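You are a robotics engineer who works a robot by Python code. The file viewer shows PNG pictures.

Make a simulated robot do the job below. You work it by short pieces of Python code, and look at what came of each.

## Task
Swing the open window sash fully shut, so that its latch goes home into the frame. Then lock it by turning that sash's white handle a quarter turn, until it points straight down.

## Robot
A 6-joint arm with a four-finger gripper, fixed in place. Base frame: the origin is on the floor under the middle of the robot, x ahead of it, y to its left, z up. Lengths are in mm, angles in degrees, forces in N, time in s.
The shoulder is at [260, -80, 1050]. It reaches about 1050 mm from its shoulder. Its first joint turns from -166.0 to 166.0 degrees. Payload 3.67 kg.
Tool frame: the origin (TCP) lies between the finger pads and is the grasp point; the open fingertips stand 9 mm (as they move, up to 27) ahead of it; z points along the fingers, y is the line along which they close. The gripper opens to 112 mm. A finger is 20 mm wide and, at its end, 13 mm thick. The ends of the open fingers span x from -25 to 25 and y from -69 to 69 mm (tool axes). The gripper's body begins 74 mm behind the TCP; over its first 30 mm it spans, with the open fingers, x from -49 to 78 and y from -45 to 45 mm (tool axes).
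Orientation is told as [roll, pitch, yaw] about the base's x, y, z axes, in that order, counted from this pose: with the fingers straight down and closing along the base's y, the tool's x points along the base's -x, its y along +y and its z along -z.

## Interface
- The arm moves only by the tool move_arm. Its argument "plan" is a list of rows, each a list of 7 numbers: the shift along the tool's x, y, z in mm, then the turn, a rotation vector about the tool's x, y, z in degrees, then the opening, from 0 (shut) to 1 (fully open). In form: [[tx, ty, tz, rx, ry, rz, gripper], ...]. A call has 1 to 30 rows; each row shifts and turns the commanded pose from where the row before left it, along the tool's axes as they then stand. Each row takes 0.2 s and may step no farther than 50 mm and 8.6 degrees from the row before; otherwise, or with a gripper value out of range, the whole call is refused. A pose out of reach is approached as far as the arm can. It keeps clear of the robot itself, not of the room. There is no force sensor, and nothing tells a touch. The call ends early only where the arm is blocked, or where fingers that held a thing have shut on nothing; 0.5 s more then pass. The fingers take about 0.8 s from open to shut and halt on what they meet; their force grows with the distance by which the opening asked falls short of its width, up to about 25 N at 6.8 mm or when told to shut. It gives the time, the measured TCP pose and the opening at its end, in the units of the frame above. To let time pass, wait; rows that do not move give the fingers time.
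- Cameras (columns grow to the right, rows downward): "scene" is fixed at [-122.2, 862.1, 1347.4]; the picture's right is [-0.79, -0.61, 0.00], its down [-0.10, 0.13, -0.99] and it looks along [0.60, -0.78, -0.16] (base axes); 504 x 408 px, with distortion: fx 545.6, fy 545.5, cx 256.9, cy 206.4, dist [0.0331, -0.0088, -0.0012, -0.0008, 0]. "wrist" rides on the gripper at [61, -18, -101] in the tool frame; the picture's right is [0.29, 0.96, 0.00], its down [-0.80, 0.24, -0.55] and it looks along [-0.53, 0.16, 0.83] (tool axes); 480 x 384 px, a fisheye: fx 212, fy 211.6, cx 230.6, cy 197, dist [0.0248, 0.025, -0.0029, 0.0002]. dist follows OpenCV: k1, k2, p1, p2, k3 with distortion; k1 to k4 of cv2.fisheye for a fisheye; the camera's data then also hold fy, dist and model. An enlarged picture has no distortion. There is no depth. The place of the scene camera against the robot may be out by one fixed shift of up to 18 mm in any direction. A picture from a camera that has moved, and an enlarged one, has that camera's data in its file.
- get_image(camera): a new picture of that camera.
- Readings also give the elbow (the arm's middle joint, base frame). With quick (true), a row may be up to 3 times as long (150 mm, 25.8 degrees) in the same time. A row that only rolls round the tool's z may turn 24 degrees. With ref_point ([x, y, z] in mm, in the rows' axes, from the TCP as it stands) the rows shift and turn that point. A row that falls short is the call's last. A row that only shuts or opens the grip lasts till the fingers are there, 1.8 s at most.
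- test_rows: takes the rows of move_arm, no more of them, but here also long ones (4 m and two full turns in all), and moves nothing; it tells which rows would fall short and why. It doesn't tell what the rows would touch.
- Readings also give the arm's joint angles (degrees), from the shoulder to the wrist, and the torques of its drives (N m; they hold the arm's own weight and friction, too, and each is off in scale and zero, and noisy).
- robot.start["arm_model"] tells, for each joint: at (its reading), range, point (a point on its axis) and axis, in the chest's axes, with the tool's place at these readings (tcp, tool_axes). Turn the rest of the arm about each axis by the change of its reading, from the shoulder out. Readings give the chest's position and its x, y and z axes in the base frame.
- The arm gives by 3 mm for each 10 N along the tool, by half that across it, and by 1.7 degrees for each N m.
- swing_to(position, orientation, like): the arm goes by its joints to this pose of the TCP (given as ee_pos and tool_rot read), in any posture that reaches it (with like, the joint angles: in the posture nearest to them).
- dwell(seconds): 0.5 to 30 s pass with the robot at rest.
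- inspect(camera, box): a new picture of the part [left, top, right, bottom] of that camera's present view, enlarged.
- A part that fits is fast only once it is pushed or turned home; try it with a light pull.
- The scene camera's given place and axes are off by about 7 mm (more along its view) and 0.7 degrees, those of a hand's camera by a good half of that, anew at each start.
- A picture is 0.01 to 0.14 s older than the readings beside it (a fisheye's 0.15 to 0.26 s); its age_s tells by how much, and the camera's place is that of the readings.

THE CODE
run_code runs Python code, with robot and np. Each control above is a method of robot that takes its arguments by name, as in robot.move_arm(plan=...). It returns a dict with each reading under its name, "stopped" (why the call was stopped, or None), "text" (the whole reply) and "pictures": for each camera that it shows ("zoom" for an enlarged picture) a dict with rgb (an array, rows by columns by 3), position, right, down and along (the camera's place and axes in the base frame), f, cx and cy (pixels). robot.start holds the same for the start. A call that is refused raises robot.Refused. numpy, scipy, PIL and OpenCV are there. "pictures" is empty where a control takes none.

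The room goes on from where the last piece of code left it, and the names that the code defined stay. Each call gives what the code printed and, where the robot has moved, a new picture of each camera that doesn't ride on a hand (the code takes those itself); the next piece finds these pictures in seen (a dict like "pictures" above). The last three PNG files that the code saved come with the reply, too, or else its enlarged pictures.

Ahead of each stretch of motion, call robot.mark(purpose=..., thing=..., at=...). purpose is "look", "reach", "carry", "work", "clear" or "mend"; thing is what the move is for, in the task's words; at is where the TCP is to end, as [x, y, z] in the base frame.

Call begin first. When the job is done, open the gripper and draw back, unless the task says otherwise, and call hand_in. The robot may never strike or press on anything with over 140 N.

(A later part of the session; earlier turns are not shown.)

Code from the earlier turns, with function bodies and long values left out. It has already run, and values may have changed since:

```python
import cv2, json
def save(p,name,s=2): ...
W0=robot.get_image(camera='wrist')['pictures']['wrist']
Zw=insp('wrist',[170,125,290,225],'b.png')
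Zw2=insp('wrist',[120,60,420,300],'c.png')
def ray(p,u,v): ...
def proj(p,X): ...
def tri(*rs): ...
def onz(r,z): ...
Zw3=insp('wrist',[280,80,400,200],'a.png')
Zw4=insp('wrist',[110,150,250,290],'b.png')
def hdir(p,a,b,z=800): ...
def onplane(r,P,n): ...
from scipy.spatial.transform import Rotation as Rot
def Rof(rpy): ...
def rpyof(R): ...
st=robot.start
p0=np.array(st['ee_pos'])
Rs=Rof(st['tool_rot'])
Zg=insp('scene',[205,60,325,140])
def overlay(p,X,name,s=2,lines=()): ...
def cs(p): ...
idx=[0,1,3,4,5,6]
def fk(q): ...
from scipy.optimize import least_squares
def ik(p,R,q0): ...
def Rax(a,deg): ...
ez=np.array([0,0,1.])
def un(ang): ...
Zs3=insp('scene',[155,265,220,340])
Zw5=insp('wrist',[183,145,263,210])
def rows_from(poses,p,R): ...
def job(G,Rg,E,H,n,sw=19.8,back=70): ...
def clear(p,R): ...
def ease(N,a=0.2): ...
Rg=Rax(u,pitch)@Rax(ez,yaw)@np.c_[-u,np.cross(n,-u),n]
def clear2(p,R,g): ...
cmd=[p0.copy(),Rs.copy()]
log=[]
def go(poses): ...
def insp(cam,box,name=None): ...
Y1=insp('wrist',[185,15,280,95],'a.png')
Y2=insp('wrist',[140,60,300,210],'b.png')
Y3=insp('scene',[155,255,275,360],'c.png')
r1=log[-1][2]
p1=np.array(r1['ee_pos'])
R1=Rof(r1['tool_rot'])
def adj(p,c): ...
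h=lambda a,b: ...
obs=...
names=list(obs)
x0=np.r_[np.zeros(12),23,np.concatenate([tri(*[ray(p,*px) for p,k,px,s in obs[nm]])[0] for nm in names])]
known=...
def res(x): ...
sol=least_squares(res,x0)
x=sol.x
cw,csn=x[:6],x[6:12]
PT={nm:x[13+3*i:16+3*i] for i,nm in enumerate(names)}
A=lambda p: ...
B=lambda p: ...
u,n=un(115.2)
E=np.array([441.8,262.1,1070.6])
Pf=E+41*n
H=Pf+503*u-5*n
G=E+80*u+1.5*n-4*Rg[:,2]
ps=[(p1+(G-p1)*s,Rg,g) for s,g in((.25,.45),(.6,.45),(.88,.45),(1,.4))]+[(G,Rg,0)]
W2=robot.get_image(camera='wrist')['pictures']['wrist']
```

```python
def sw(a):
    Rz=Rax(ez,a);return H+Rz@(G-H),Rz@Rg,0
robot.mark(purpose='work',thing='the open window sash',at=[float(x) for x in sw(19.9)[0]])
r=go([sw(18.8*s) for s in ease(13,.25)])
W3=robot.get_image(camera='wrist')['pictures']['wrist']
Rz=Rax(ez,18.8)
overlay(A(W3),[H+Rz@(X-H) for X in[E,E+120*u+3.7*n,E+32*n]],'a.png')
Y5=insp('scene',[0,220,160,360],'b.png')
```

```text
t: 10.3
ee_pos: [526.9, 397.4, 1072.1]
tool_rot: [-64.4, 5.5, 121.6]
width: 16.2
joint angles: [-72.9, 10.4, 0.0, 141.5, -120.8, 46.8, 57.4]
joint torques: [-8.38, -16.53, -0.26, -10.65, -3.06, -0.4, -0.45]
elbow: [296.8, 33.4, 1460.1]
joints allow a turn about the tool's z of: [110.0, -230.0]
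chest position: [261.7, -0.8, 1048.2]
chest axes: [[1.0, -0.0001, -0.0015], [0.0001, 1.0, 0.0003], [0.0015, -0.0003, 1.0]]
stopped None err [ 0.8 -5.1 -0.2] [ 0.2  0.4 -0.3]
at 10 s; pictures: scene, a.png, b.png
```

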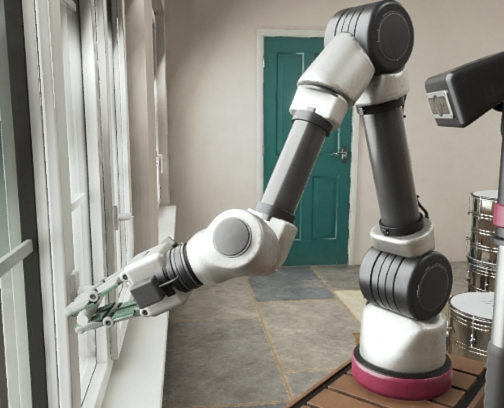

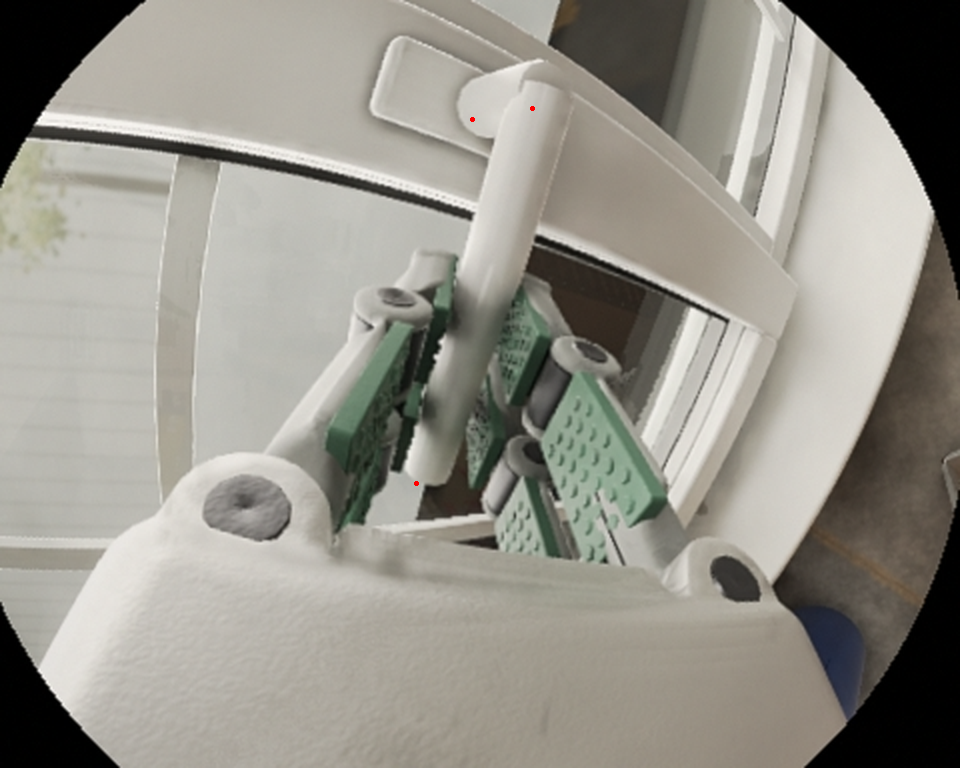

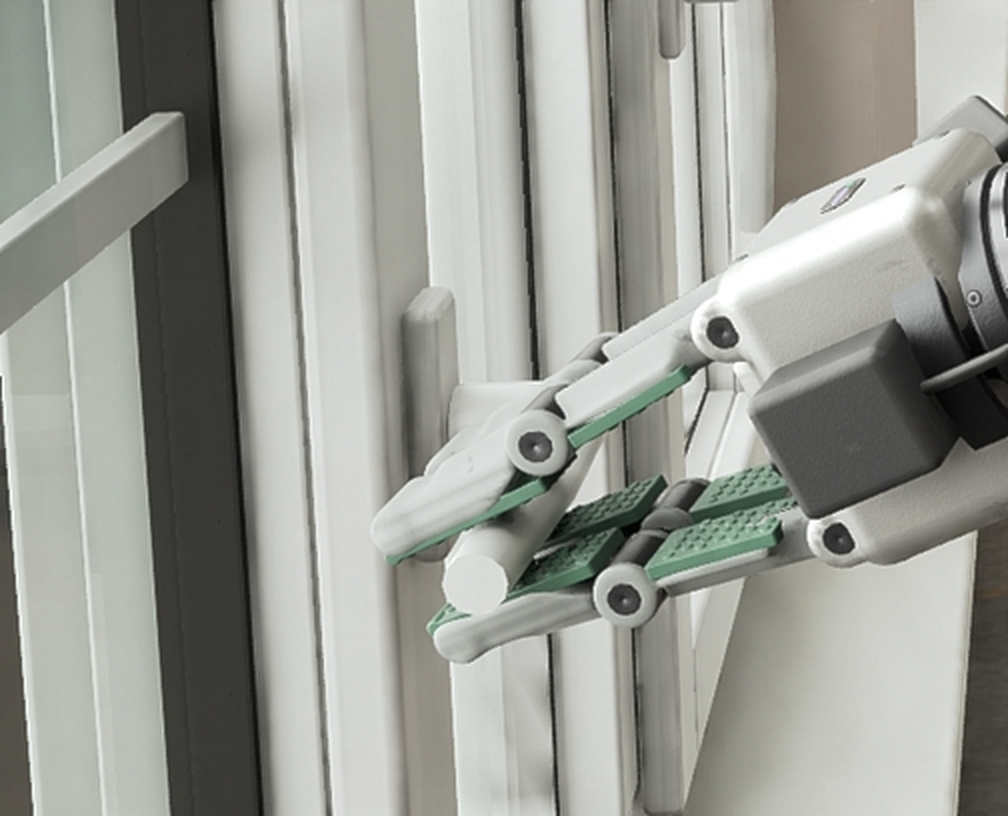

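```python
def jac(q):
    p,R,P=fk(q);J=np.zeros((6,6))
    for i in range(6):
        d=np.zeros(6);d[i]=.01;a,Bq,_=fk(q+d)
        J[:3,i]=(a-p)/1000/np.radians(.01);J[3:,i]=Rot.from_matrix(Bq@R.T).as_rotvec()/np.radians(.01)
    return J
def gfeat(q):
    def hs(q):
        p,R,P=fk(q);ax=P[5]-P[4]
        return np.array([P[2][2],P[3][2],P[4][2],p[2]])/1000
    return np.array([(hs(q+.01*np.eye(6)[i])-hs(q))/np.radians(.01) for i in range(6)])*9.81
Q=lambda r:np.array(r['joint angles'])[idx];T=lambda r:np.array(r['joint torques'])[idx]
free=[st,log[0][2]]
Fm=np.vstack([gfeat(Q(r)) for r in free]);tt=np.concatenate([T(r) for r in free])
m=np.linalg.solve(Fm.T@Fm+.05*np.eye(4),Fm.T@tt);print(m,tt-Fm@m)
zero=(tt-Fm@m).reshape(2,6).mean(0)
def force(r,a=19.9):
    q=Q(r);t=T(r)-gfeat(q)@m-zero;J=jac(q);w=np.linalg.solve(J.T,t);F=np.linalg.lstsq(J[:3].T,t,rcond=None)[0]
    uu,nn=un(115.2+a);M=np.array([uu,nn,ez]);print('F(u,n,z)',M@F,'full',M@w[:3],M@w[3:],'dt',t)
for l in log:force(l[2])
Y6=insp('wrist',[150,0,330,100],'a.png')
Y7=insp('wrist',[320,60,440,190],'b.png')
```

```text
[3.6 2.  1.2 0.9] [-1.  -1.3  0.5  0.1 -0.1 -0.2 -1.2 -0.1  1.1  0.2 -0.1 -0.3]
F(u,n,z) [ 0.1 -0.  -1.2] full [ 0.5 -0.1 -1.3] [-0.2 -0.2 -0.1] dt [-0.1  0.6  0.3  0.  -0.  -0. ]
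F(u,n,z) [-0.3 -0.8 -7.6] full [-0.4 -0.3 -7.5] [-0.3 -0.5  0.2] dt [-0.1  3.   2.4  0.5 -0.9 -0.3]
F(u,n,z) [15.   3.6 -2.5] full [14.   3.8 -3.1] [-0.4 -0.1  0.5] dt [-7.3  1.6 -2.8 -3.  -2.  -0.2]
at 10 s; pictures: a.png, b.png
```

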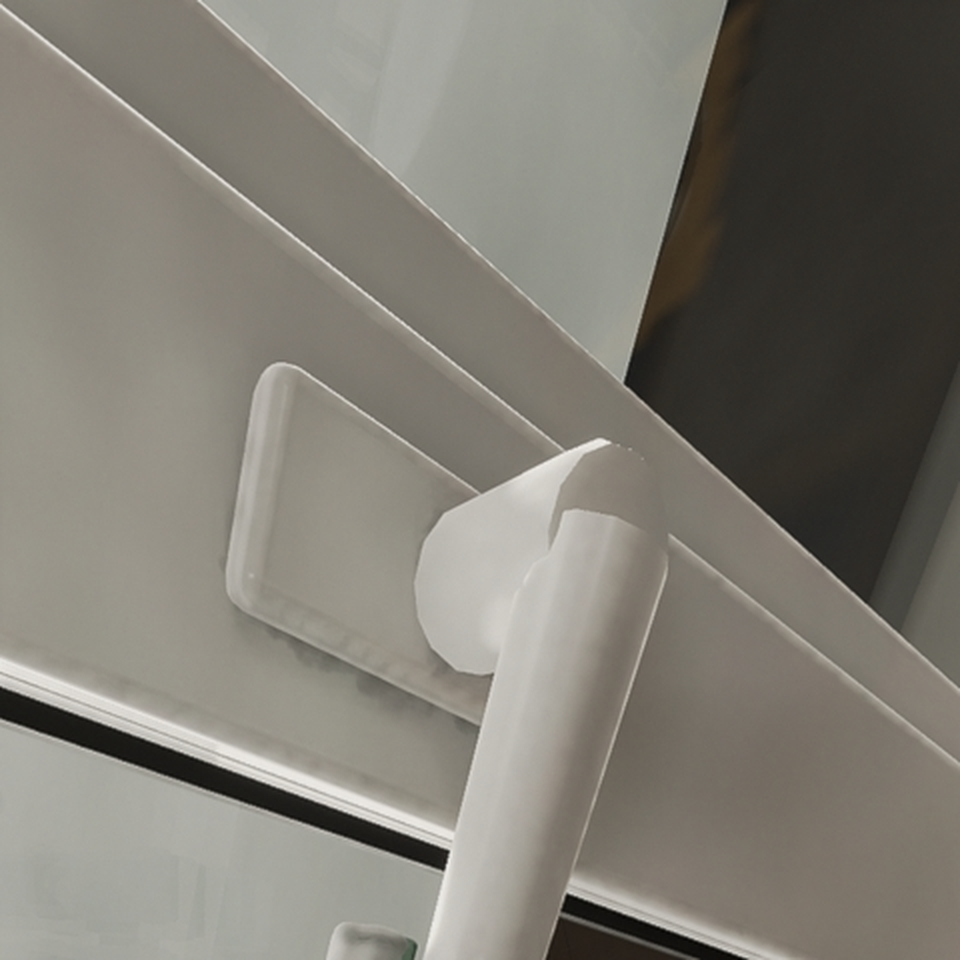

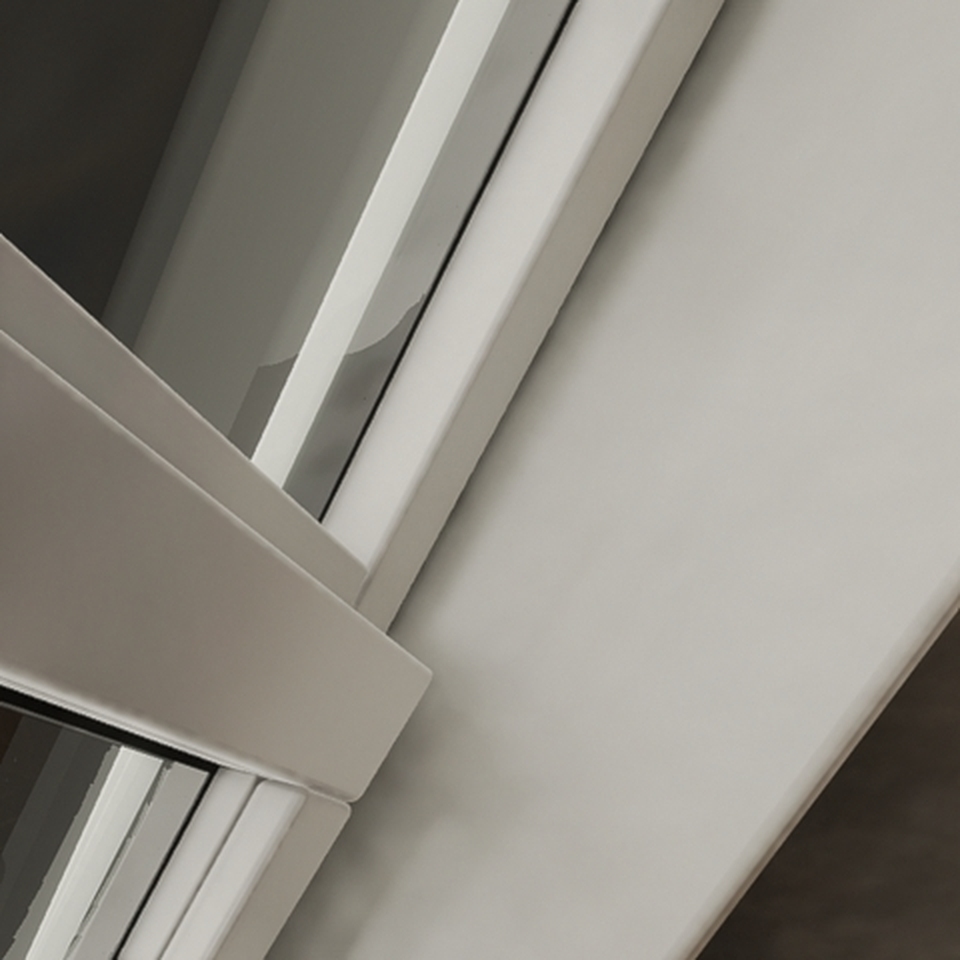

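```python
u2,n2=un(135.06)
def sw2(a,du=-2.5):
    p,R,g=sw(a);return p+du*u2,sw(min(a,20.1))[1],g
robot.mark(purpose='work',thing='the open window sash',at=[float(x) for x in sw2(20.3)[0]])
r=go([sw2(19.4,-1.5),sw2(19.9),sw2(20.3)]);force(r)
def prog(r):
    d=np.array(r['ee_pos'])-sw(19.86)[0];c=cmd[0]-sw(19.86)[0];print('meas u,n',round(d@u2,1),round(d@n2,1),'cmd',round(c@u2,1),round(c@n2,1))
prog(r)
Y8=insp('wrist',[320,60,440,190],'a.png')
Y9=insp('scene',[0,220,160,360],'b.png')
```

```text
t: 11.4
ee_pos: [536.3, 404.9, 1071.3]
tool_rot: [-64.7, 5.6, 122.9]
width: 16.2
joint angles: [-70.7, 11.1, 0.0, 140.5, -124.6, 45.3, 58.1]
joint torques: [-4.61, -17.54, -0.34, -10.19, -1.96, 1.21, -0.48]
elbow: [301.0, 36.1, 1458.4]
joints allow a turn about the tool's z of: [110.0, -230.0]
chest position: [261.3, -0.4, 1048.3]
chest axes: [[1.0, 0.0, -0.0013], [0.0, 1.0, 0.0], [0.0013, 0.0, 1.0]]
stopped None err [-0.1 -3.  -1. ] [ 0.3  0.1 -0.3]
F(u,n,z) [ 8.   4.8 -1.4] full [ 6.8  4.7 -3.1] [-1.  -0.3  0.6] dt [-3.5  1.  -2.3 -1.9 -0.4 -0.2]
meas u,n -4.8 1.1 cmd -2.8 3.2
at 11 s; pictures: scene, a.png, b.png
```

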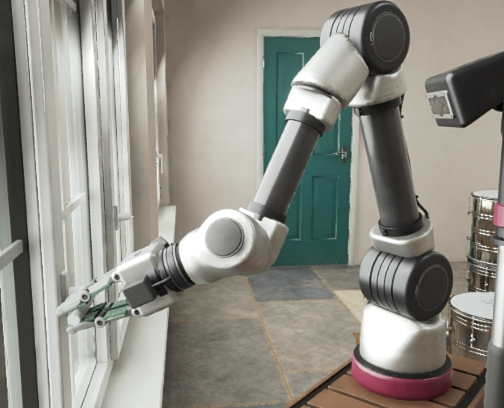

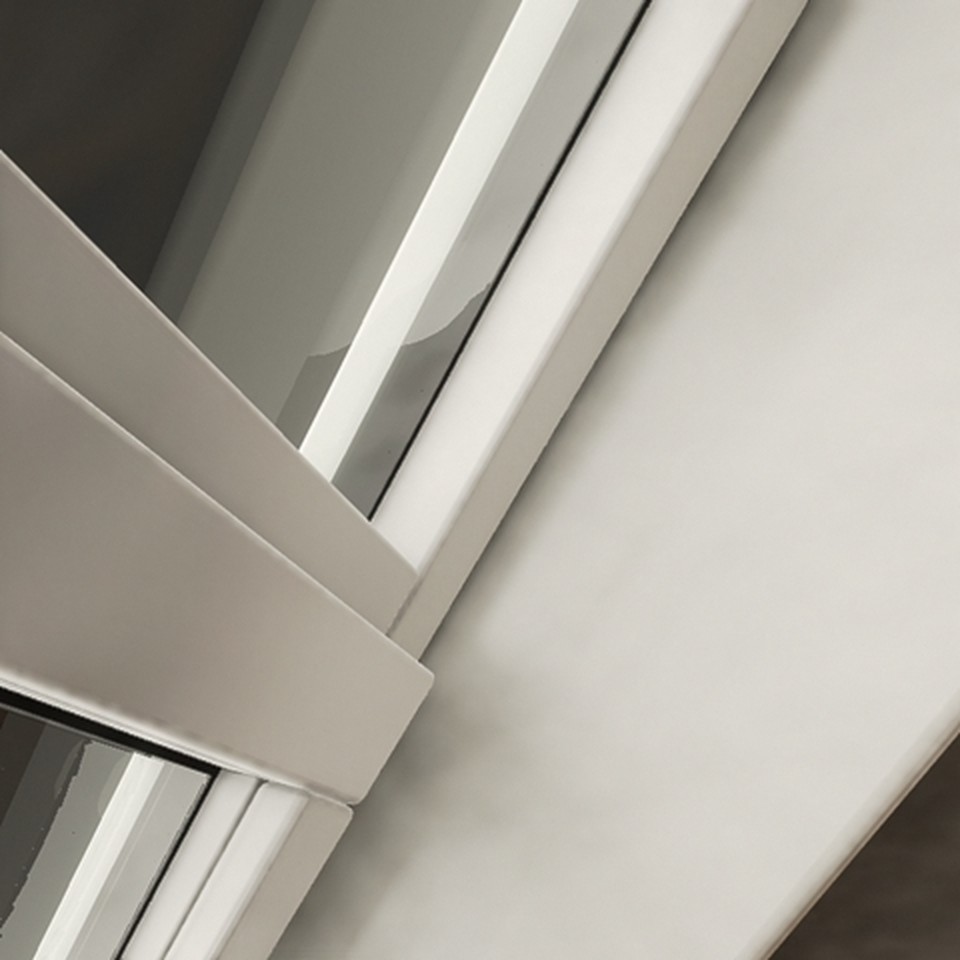

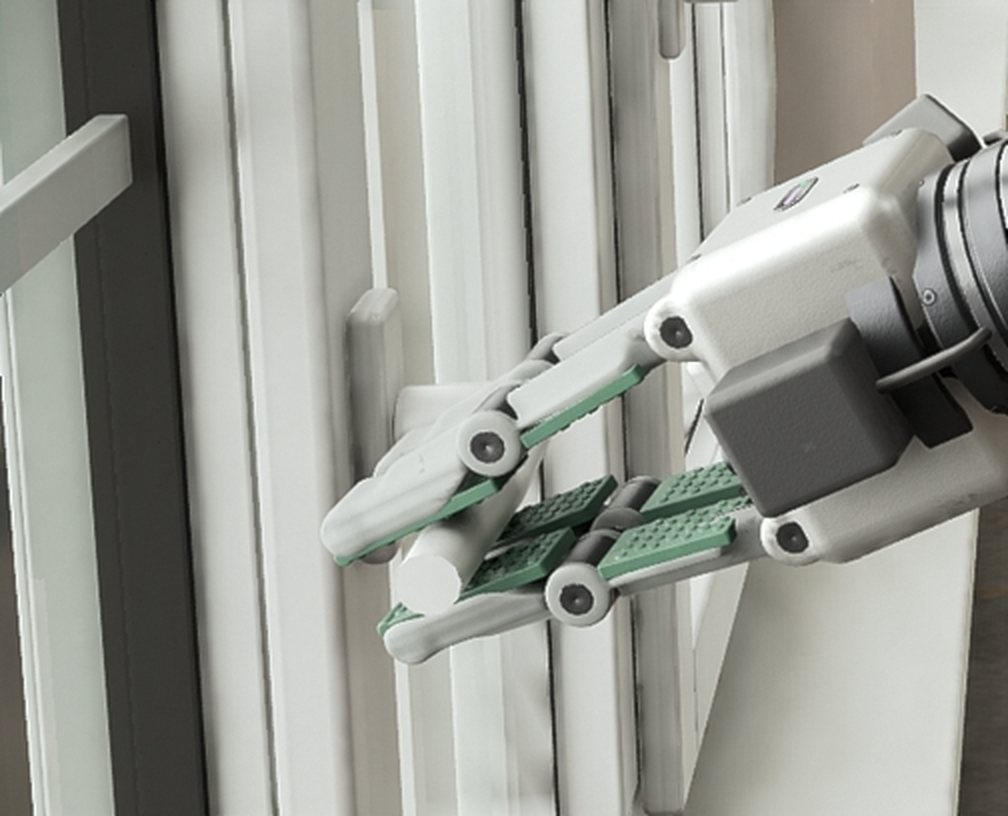

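```python
robot.mark(purpose='work',thing='the window sash, until its latch is home',at=[float(x) for x in sw2(21.0,-3)[0]])
r=go([sw2(20.7,-3),sw2(21.0,-3)]);force(r);prog(r)
Y10=insp('wrist',[320,60,440,190],'a.png')
Y11=insp('scene',[0,220,160,360],'b.png')
```

```text
t: 11.9
ee_pos: [536.4, 404.9, 1071.3]
tool_rot: [-64.3, 5.6, 123.0]
width: 16.2
joint angles: [-70.7, 11.2, 0.0, 140.3, -124.2, 45.0, 57.7]
joint torques: [0.34, -15.34, -0.22, -13.67, -1.42, 2.0, -0.5]
elbow: [301.7, 35.5, 1457.5]
joints allow a turn about the tool's z of: [110.0, -230.0]
chest position: [260.6, -0.7, 1049.1]
chest axes: [[1.0, 0.0001, -0.0007], [-0.0001, 1.0, 0.0006], [0.0007, -0.0006, 1.0]]
stopped None err [-4.3 -6.  -1. ] [ 0.1  0.4 -0.3]
F(u,n,z) [ 3.4 21.4 -5. ] full [ 1.3 21.6 -7.1] [-1.1 -0.1  1.1] dt [ 1.4  3.3 -5.7 -1.4  0.4 -0.3]
meas u,n -4.9 1.2 cmd -3.7 8.4
at 12 s; pictures: scene, a.png, b.png
```

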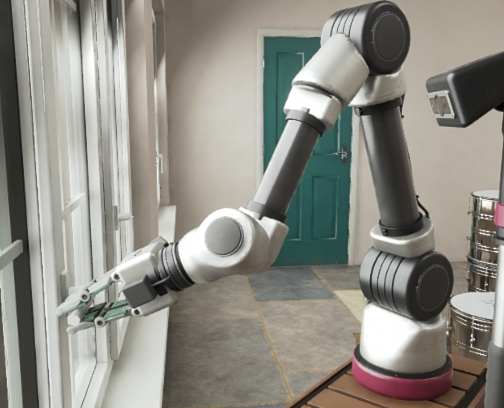

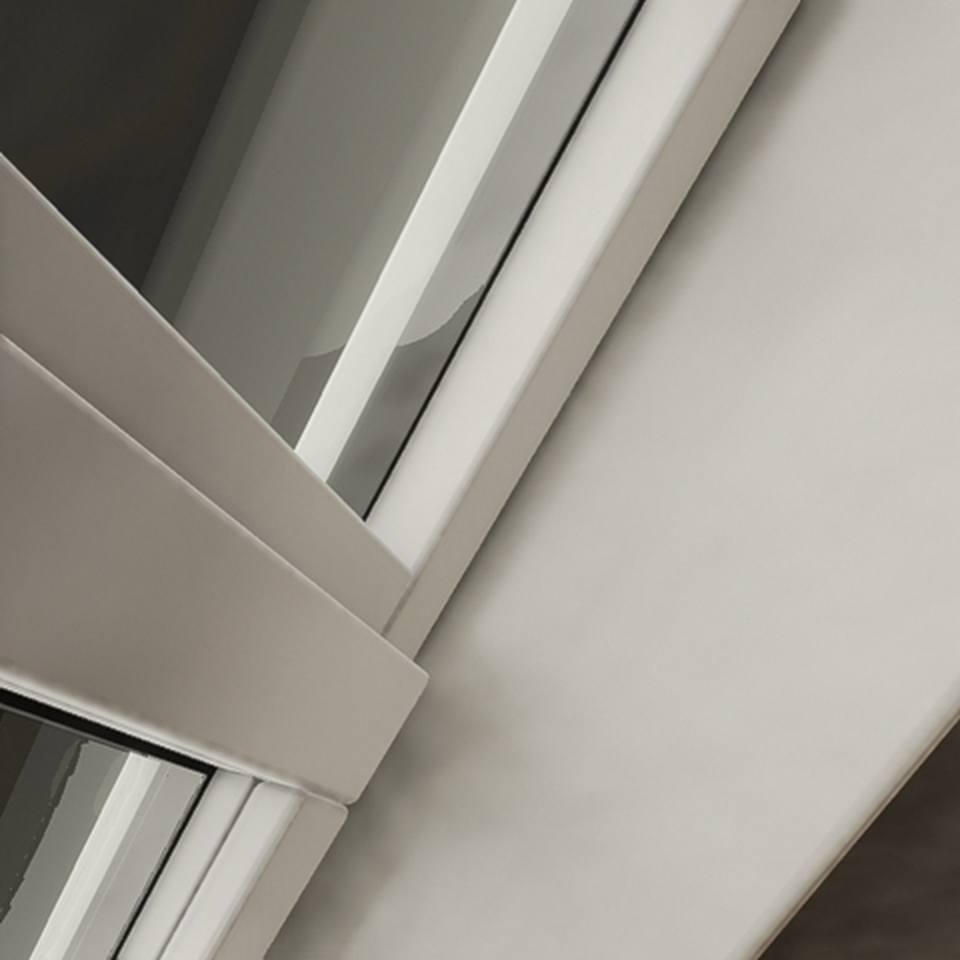

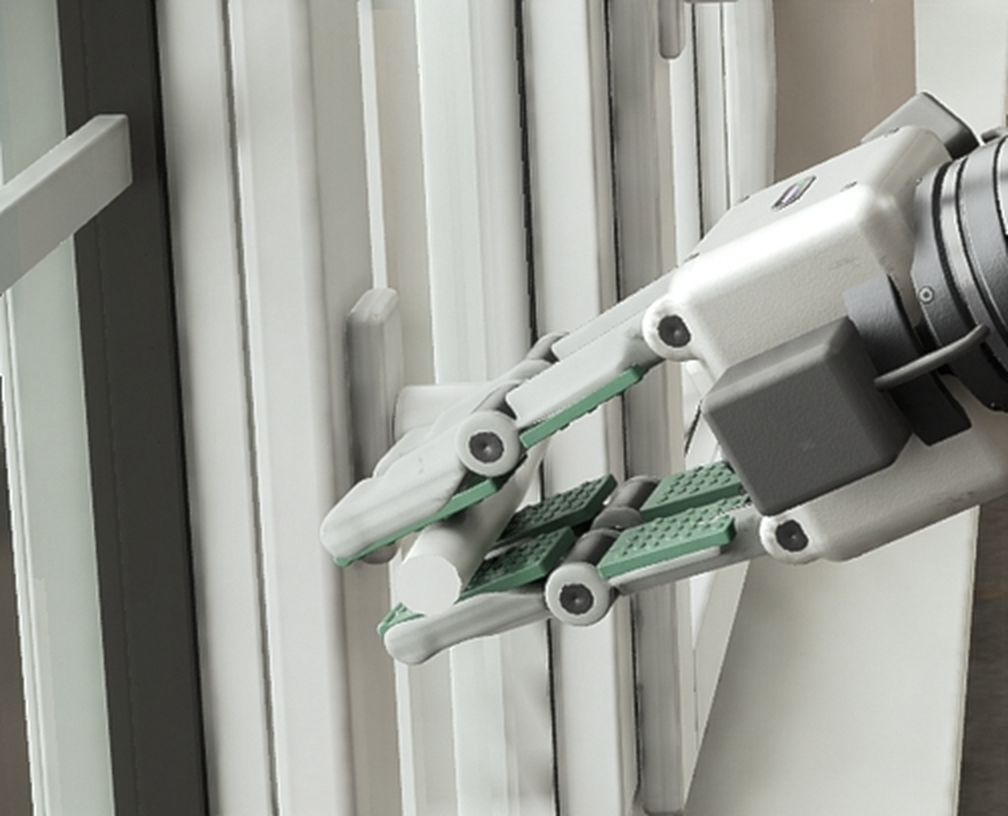

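```python
from scipy.ndimage import map_coordinates,gaussian_filter
def edge(p,a,b,w=3,mode='grad'):
    g=gaussian_filter(p['rgb'].astype(float).mean(2),.8);a=np.array(a,float);b=np.array(b,float);d=(b-a)/np.linalg.norm(b-a);nn=np.array([-d[1],d[0]])
    ts=np.arange(-w,w+.01,.1);P=[]
    for s in np.linspace(0,1,50):
        c=a+(b-a)*s;X=c+np.outer(ts,nn);v=map_coordinates(g,[X[:,1],X[:,0]],order=3,mode='nearest')
        k=np.argmax(np.abs(np.gradient(v))) if mode=='grad' else np.argmin(v);P.append(X[k])
    vx,vy,x0,y0=cv2.fitLine(np.float32(P),cv2.DIST_HUBER,0,.01,.01).ravel();v=np.array([vx,vy]);c=np.array([x0,y0])
    return c+v*((a-c)@v),c+v*((b-c)@v)
for nm,a,b,md in[('frame foot',(790,14),(420,648),'grad'),('fixed glass',(636,10),(368,515),'min'),('sash foot',(424,688),(270,950),'grad'),('sash glass',(203,783),(118,952),'min')]:
    print(nm,hdir(A(Y10),*edge(Y10,h(*a),h(*b),mode=md),z=690))
Y12=insp('wrist',[300,130,410,275],'a.png')
Y13=insp('wrist',[150,0,330,100],'b.png')
Y14=insp('scene',[0,0,200,408],'c.png')
```

```text
frame foot (np.float64(135.07), array([804.1, 211.1, 690. ]), array([656.8, 358.1, 690. ]))
fixed glass (np.float64(135.07), array([847.7, 230. , 690. ]), array([724.6, 352.9, 690. ]))
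sash foot (np.float64(135.06), array([639.5, 362.5, 690. ]), array([552.3, 449.5, 690. ]))
sash glass (np.float64(135.11), array([639.3, 447.6, 690. ]), array([571.9, 514.7, 690. ]))
at 12 s; pictures: a.png, b.png, c.png
```

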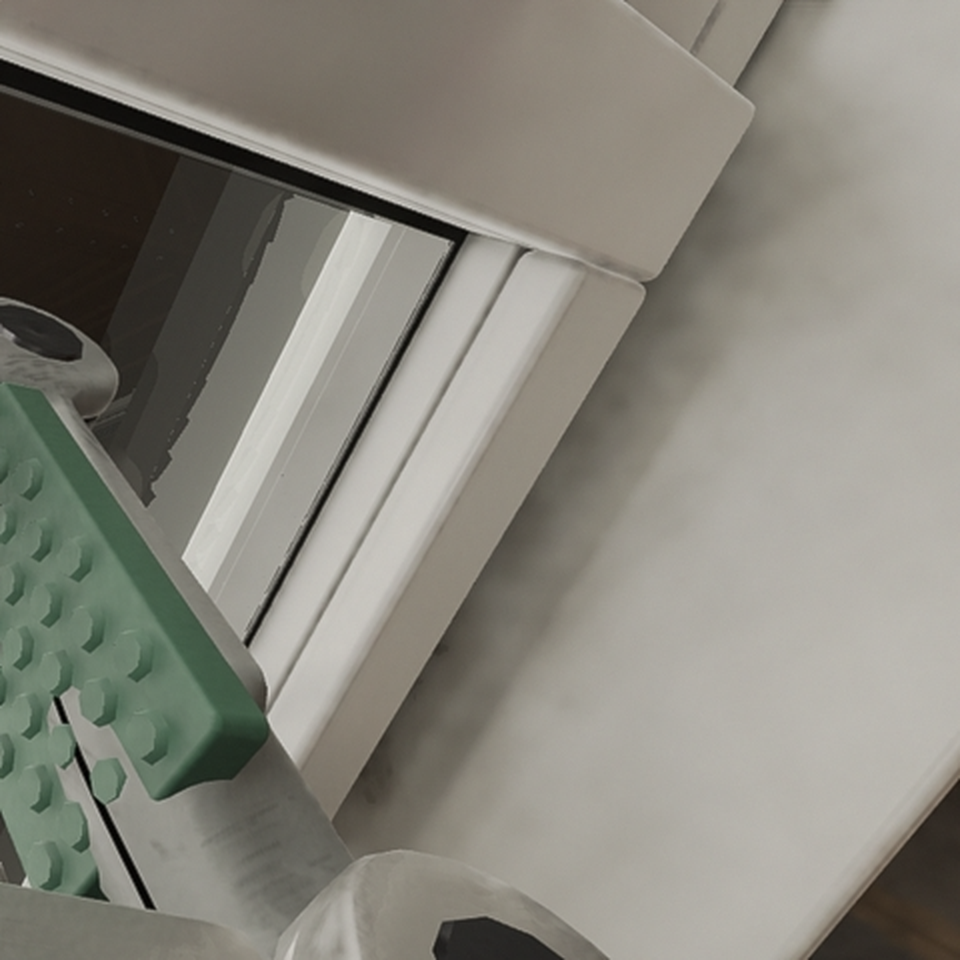

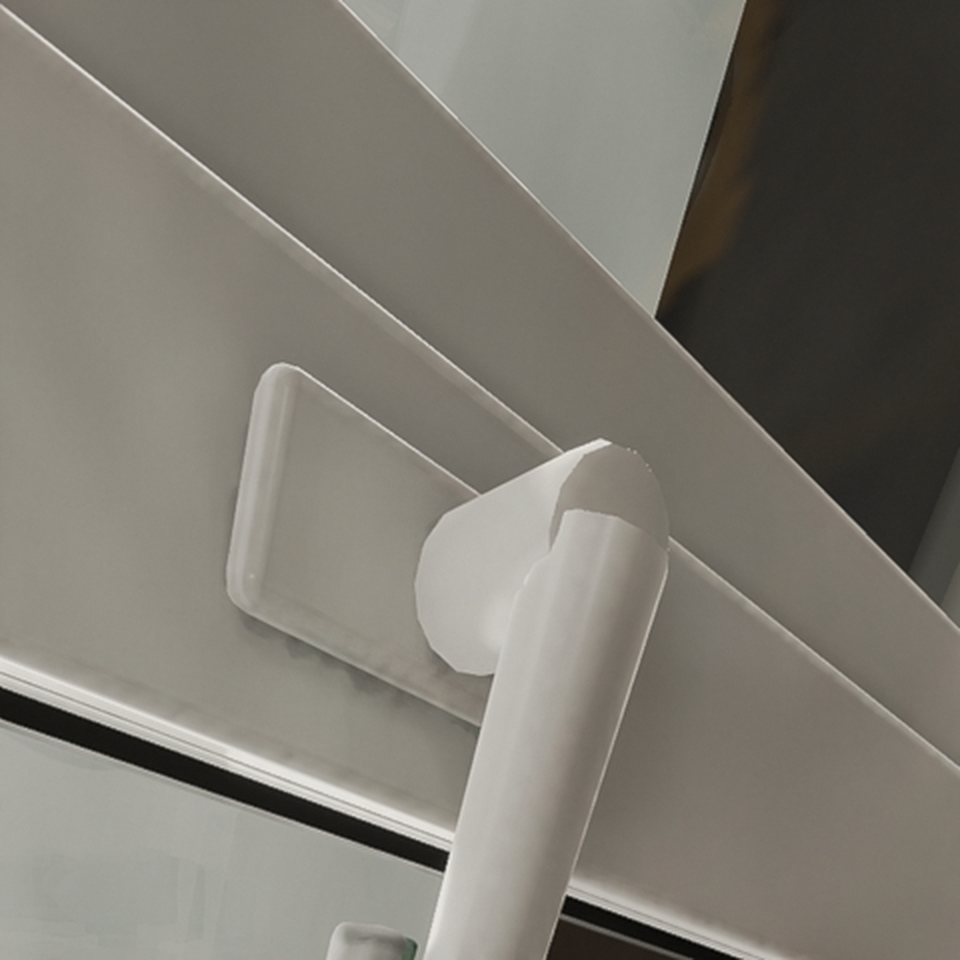

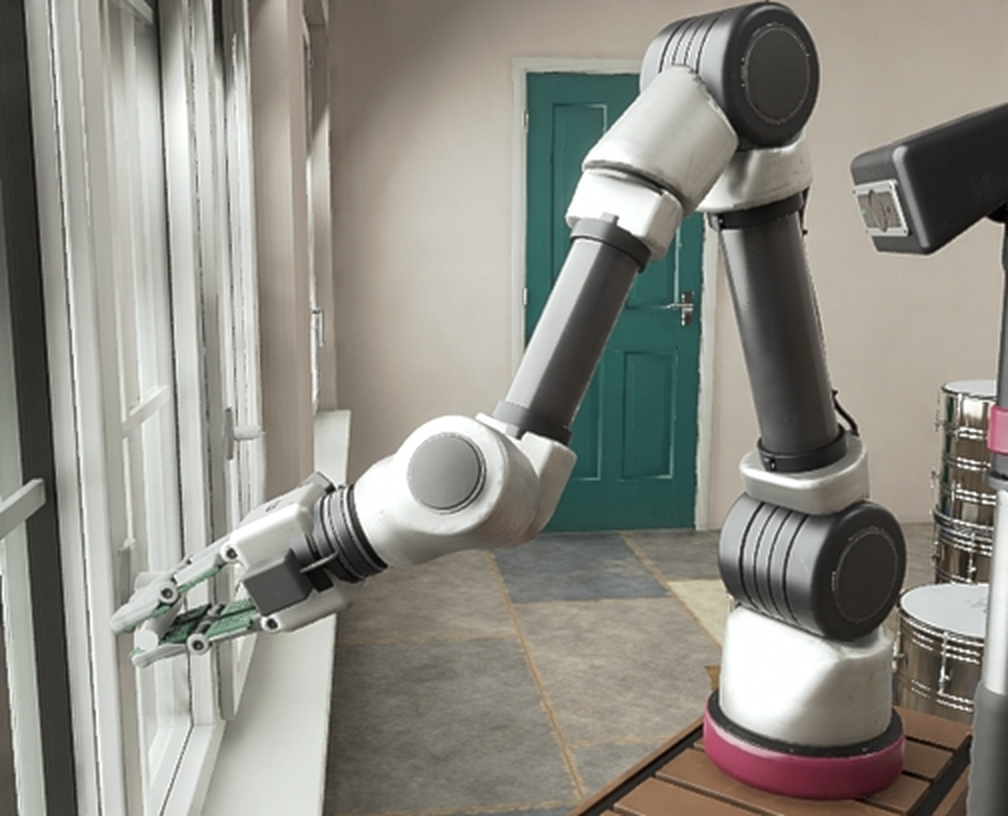

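```python
rg=log[1][2];rc=log[-1][2]
Et=Rof(rg['tool_rot']).T@(E-np.array(rg['ee_pos']));Ea=np.array(rc['ee_pos'])+Rof(rc['tool_rot'])@Et
Eb=onplane(ray(A(Y13),*h(611,524)),Ea,n2);print(Ea,Eb)
E2=(Ea+Eb)/2+0.8*u2;E2[2]=1070.9
Pc,Rc=cmd[0].copy(),cmd[1].copy()
def tn(a,back=None,g=0):
    Rt=Rax(n2,-a);b=4.0*min(1,a/12) if back is None else back
    return E2+Rt@(Pc+[0,0,.3]-E2)-b*n2,Rt@Rc,g
print(robot.test_rows(plan=rows_from([tn(a) for a in np.linspace(6,96,16)],*cmd))['text'])
robot.mark(purpose='work',thing="the sash's white handle",at=[float(x) for x in tn(90)[0]])
r=go([tn(3.5),tn(8)]);force(r)
```

```text
[ 593.9  350.3 1070.5] [ 595.   349.2 1070.5]
every row is in reach
t: 12.6
ee_pos: [537.2, 405.8, 1067.2]
tool_rot: [-66.3, 11.1, 122.2]
width: 19.0
joint angles: [-72.7, 13.3, 0.0, 140.2, -121.6, 50.2, 53.3]
joint torques: [0.0, -7.07, -0.22, -3.18, -0.42, -1.07, -1.51]
elbow: [302.4, 51.7, 1454.9]
joints allow a turn about the tool's z of: [120.0, -220.0]
chest position: [260.6, -0.2, 1049.1]
chest axes: [[1.0, 0.0, -0.0006], [0.0, 1.0, 0.0002], [0.0006, -0.0002, 1.0]]
stopped None err [-2.  -2.8  5.8] [ 2.2  1.4 -0.7]
F(u,n,z) [  1.6  12.9 -21.7] full [  1.2  13.3 -22. ] [-0.6 -1.5  0.3] dt [ 1.1 12.4  4.4 -0.3 -2.8 -1.3]
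at 13 s; pictures: scene
```

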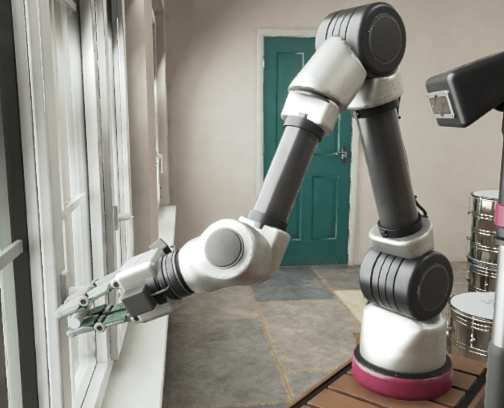

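```python
Y15=insp('scene',[0,220,160,360],'a.png')
W4=robot.get_image(camera='wrist')['pictures']['wrist']
overlay(A(W4),[E2]+[E2+Rax(n2,-a)@(120*u2+3.7*n2) for a in(0,4,8)],'b.png')
Y16=insp('wrist',[150,0,330,100],'c.png')
def tipang(p,px):
    X=onplane(ray(B(p),*px),E2+120*u2,u2);return X
print(tipang(Y11,h(431,583)))
```

```text
[ 510.4  436.5 1070.1]
at 13 s; pictures: a.png, b.png, c.png
```

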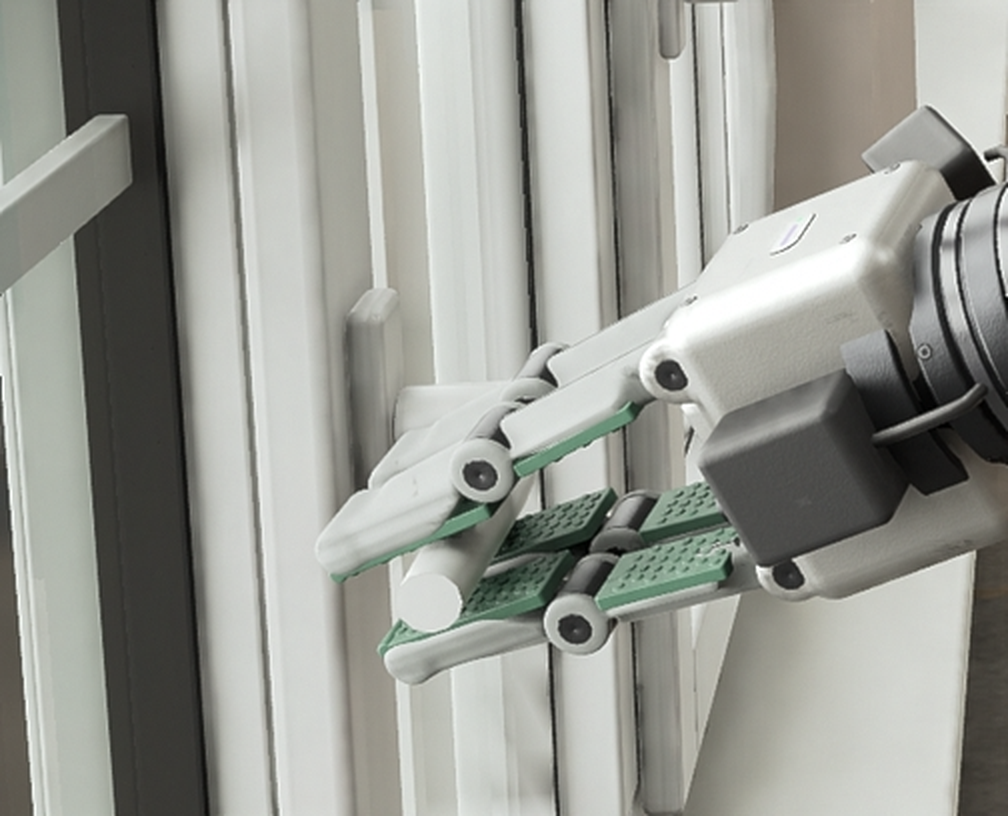

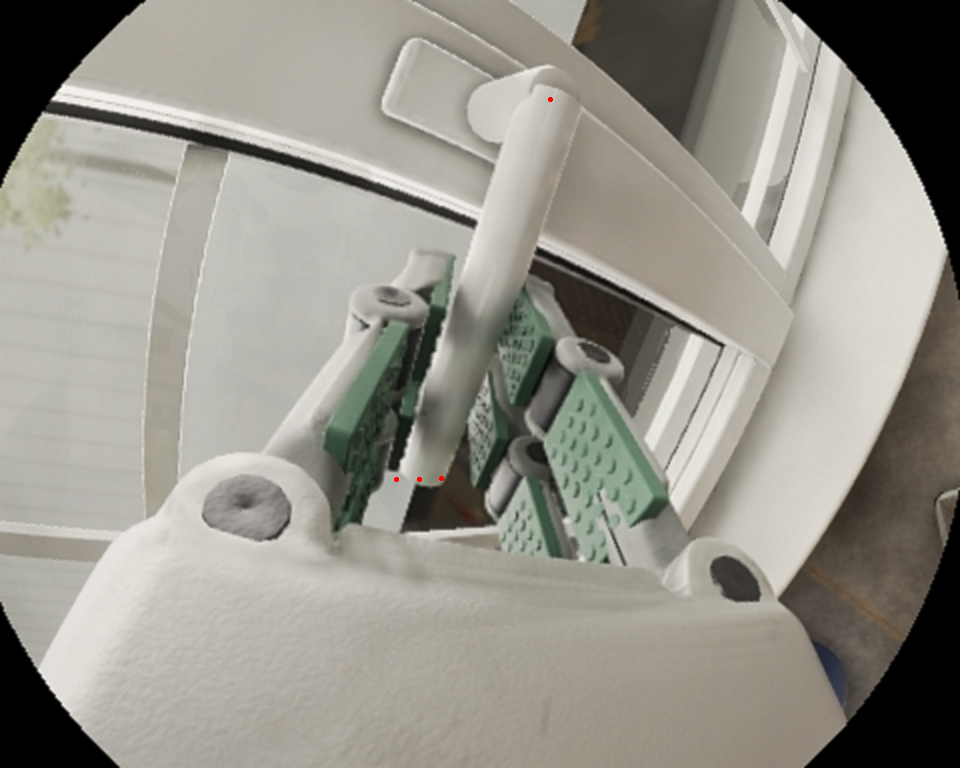

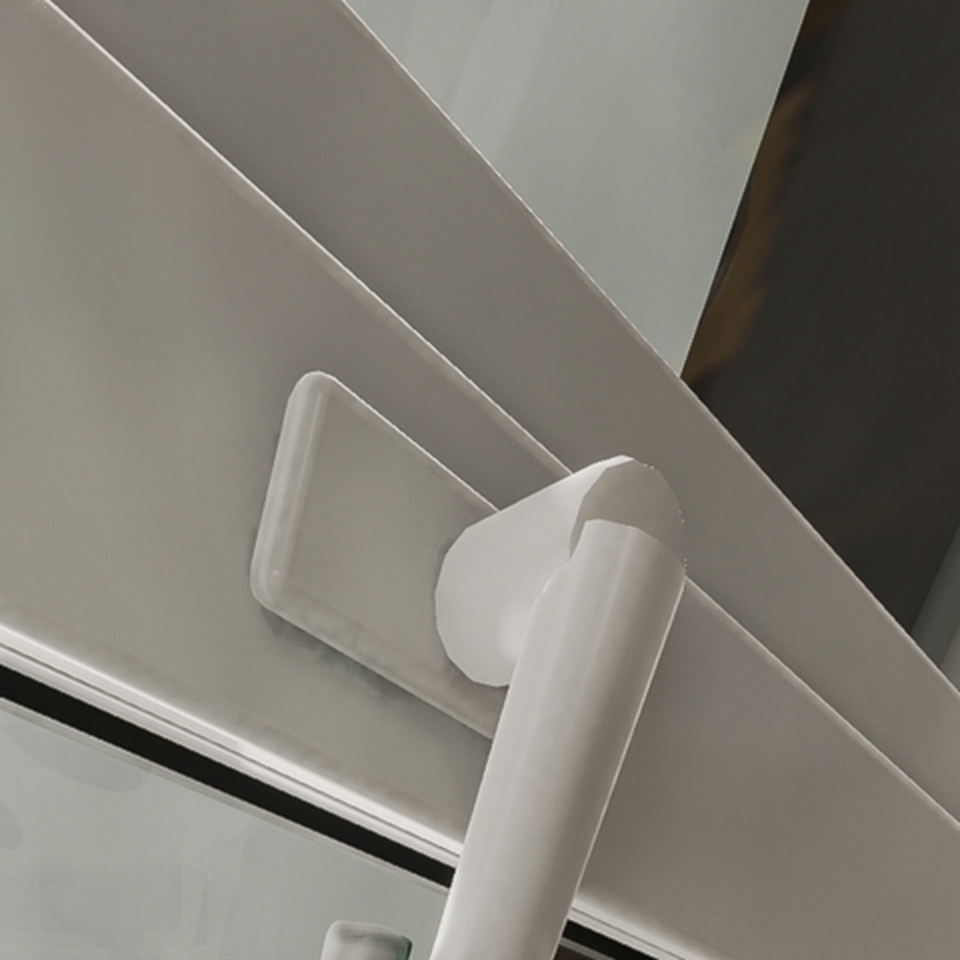

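```python
print(tipang(Y15,h(430,602)))
r=go([tn(12)]);force(r)
Y17=insp('scene',[0,220,160,360],'a.png')
```

```text
[ 510.7  436.8 1065.6]
t: 13.2
ee_pos: [535.8, 405.8, 1061.7]
tool_rot: [-67.4, 15.5, 122.1]
width: 19.3
joint angles: [-73.6, 14.9, 0.0, 140.3, -120.8, 53.3, 50.4]
joint torques: [0.35, -8.0, -0.24, -1.13, -0.09, -1.5, -1.46]
elbow: [299.7, 62.4, 1448.8]
joints allow a turn about the tool's z of: [120.0, -220.0]
chest position: [262.2, 0.8, 1048.5]
chest axes: [[1.0, 0.0, -0.0007], [0.0, 1.0, -0.0001], [0.0007, 0.0001, 1.0]]
stopped None err [-3.  -1.3  5.9] [ 1.9  1.  -0.5]
F(u,n,z) [ -0.3   7.7 -21.6] full [ -1.8   8.5 -21.6] [-0.4 -1.2  0.8] dt [ 1.4 12.   6.2  0.  -3.2 -1.2]
at 13 s; pictures: scene, a.png
```

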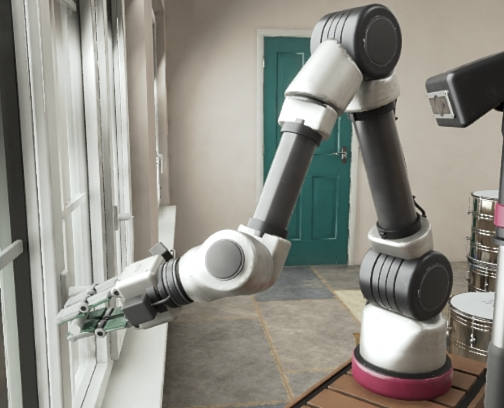

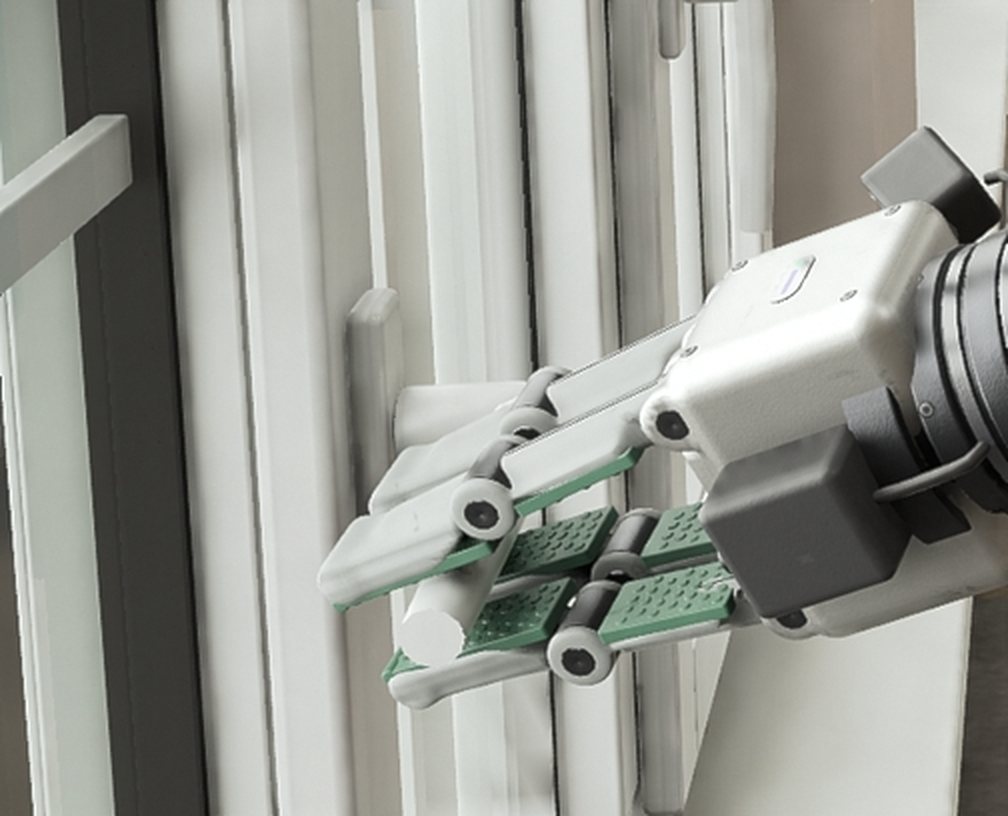

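```python
robot.mark(purpose='work',thing="the sash's white handle",at=[float(x) for x in tn(90)[0]])
r=go([tn(12+79*s) for s in ease(14,.15)]);force(r)
Y18=insp('scene',[20,260,160,400],'a.png')
W5=robot.get_image(camera='wrist')['pictures']['wrist']
overlay(A(W5),[E2]+[E2+Rax(n2,-a)@(120*u2+3.7*n2) for a in(80,85,90)],'b.png')
```

```text
t: 16.2
ee_pos: [588.7, 353.5, 986.9]
tool_rot: [-176.1, 76.8, 23.5]
width: 18.8
joint angles: [-65.3, 45.5, 0.0, 142.4, -132.6, 108.9, 7.0]
joint torques: [9.39, -29.85, -0.36, -0.41, 4.78, 3.37, -1.3]
elbow: [398.9, 217.9, 1319.2]
joints allow a turn about the tool's z of: [160.0, -170.0]
chest position: [262.4, 2.5, 1048.0]
chest axes: [[1.0, 0.0001, -0.001], [-0.0001, 1.0, -0.0018], [0.001, 0.0018, 1.0]]
stopped None err [-5.9  2.1 -3.5] [1.7 1.1 0.6]
F(u,n,z) [-19.4  -1.3   4.7] full [-20.3   0.    3. ] [-0.9 -1.8  0.5] dt [10.5 -1.4  1.5  4.5  1.4 -1.1]
at 16 s; pictures: scene, a.png, b.png
```

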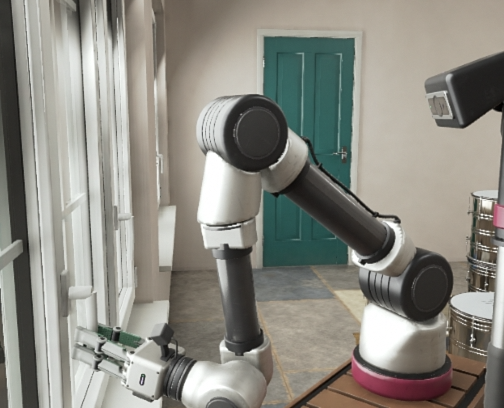

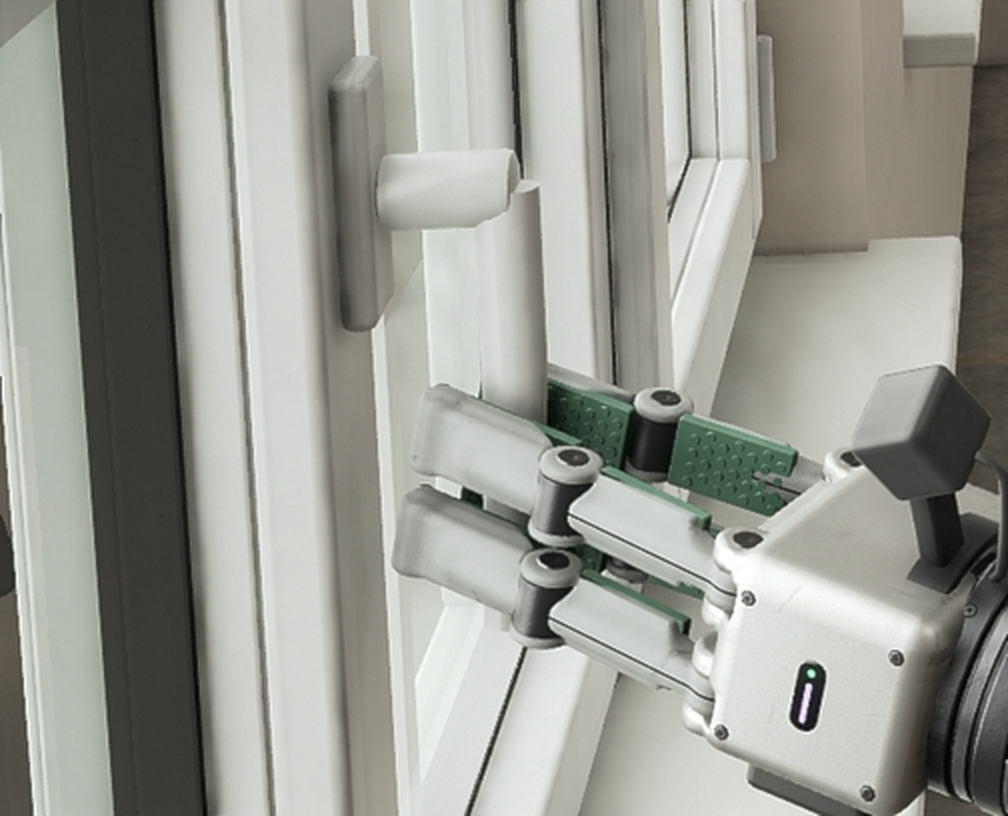

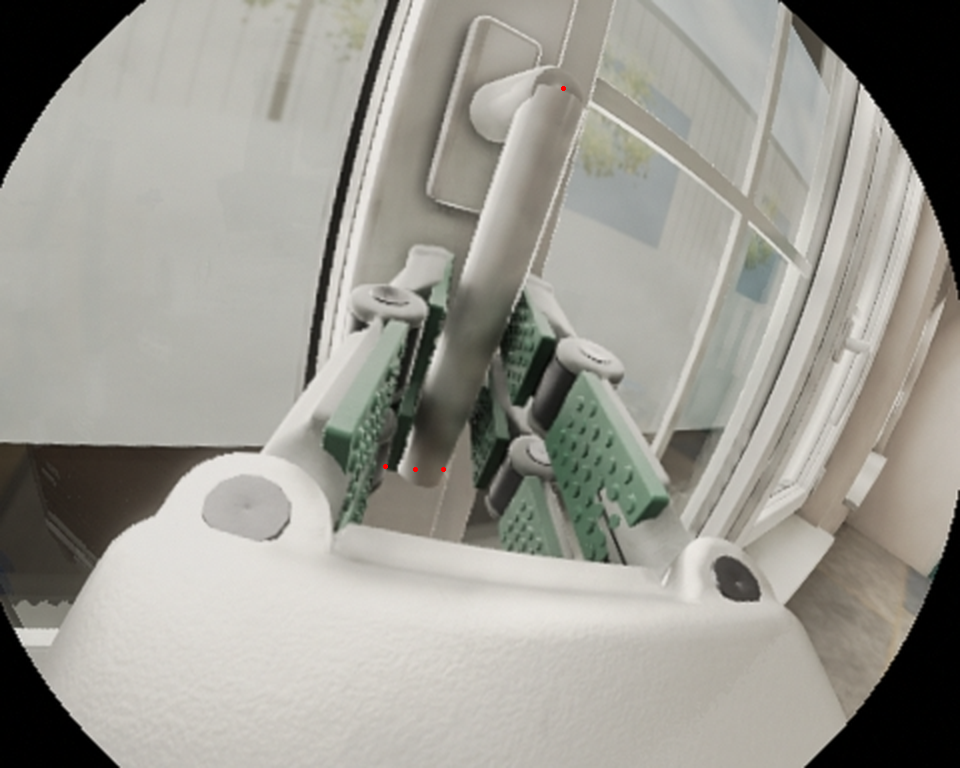

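```python
Y19=insp('wrist',[160,10,330,260],'a.png')
def hang(p,e,t):
    a=onplane(ray(A(p),*e),E2,n2);b=onplane(ray(A(p),*t),E2+3.7*n2,n2);d=b-a
    print('elbow',a-E2,'len',np.linalg.norm(d).round(1),'angle',np.degrees(np.arctan2(-d[2],d@u2)).round(1))
hang(W5,h(556,92),h(422,474))
hang(W4,h(553,92),h(422,476))
print(robot.test_rows(plan=rows_from([tn(a) for a in(93,95,96,97,98,100)],*cmd))['text'])
```

```text
elbow [-1.4  1.4 -2.3] len 119.5 angle 87.5
elbow [ 1.6 -1.6 -0.1] len 121.0 angle 4.2
every row is in reach
at 16 s; pictures: scene, a.png
```

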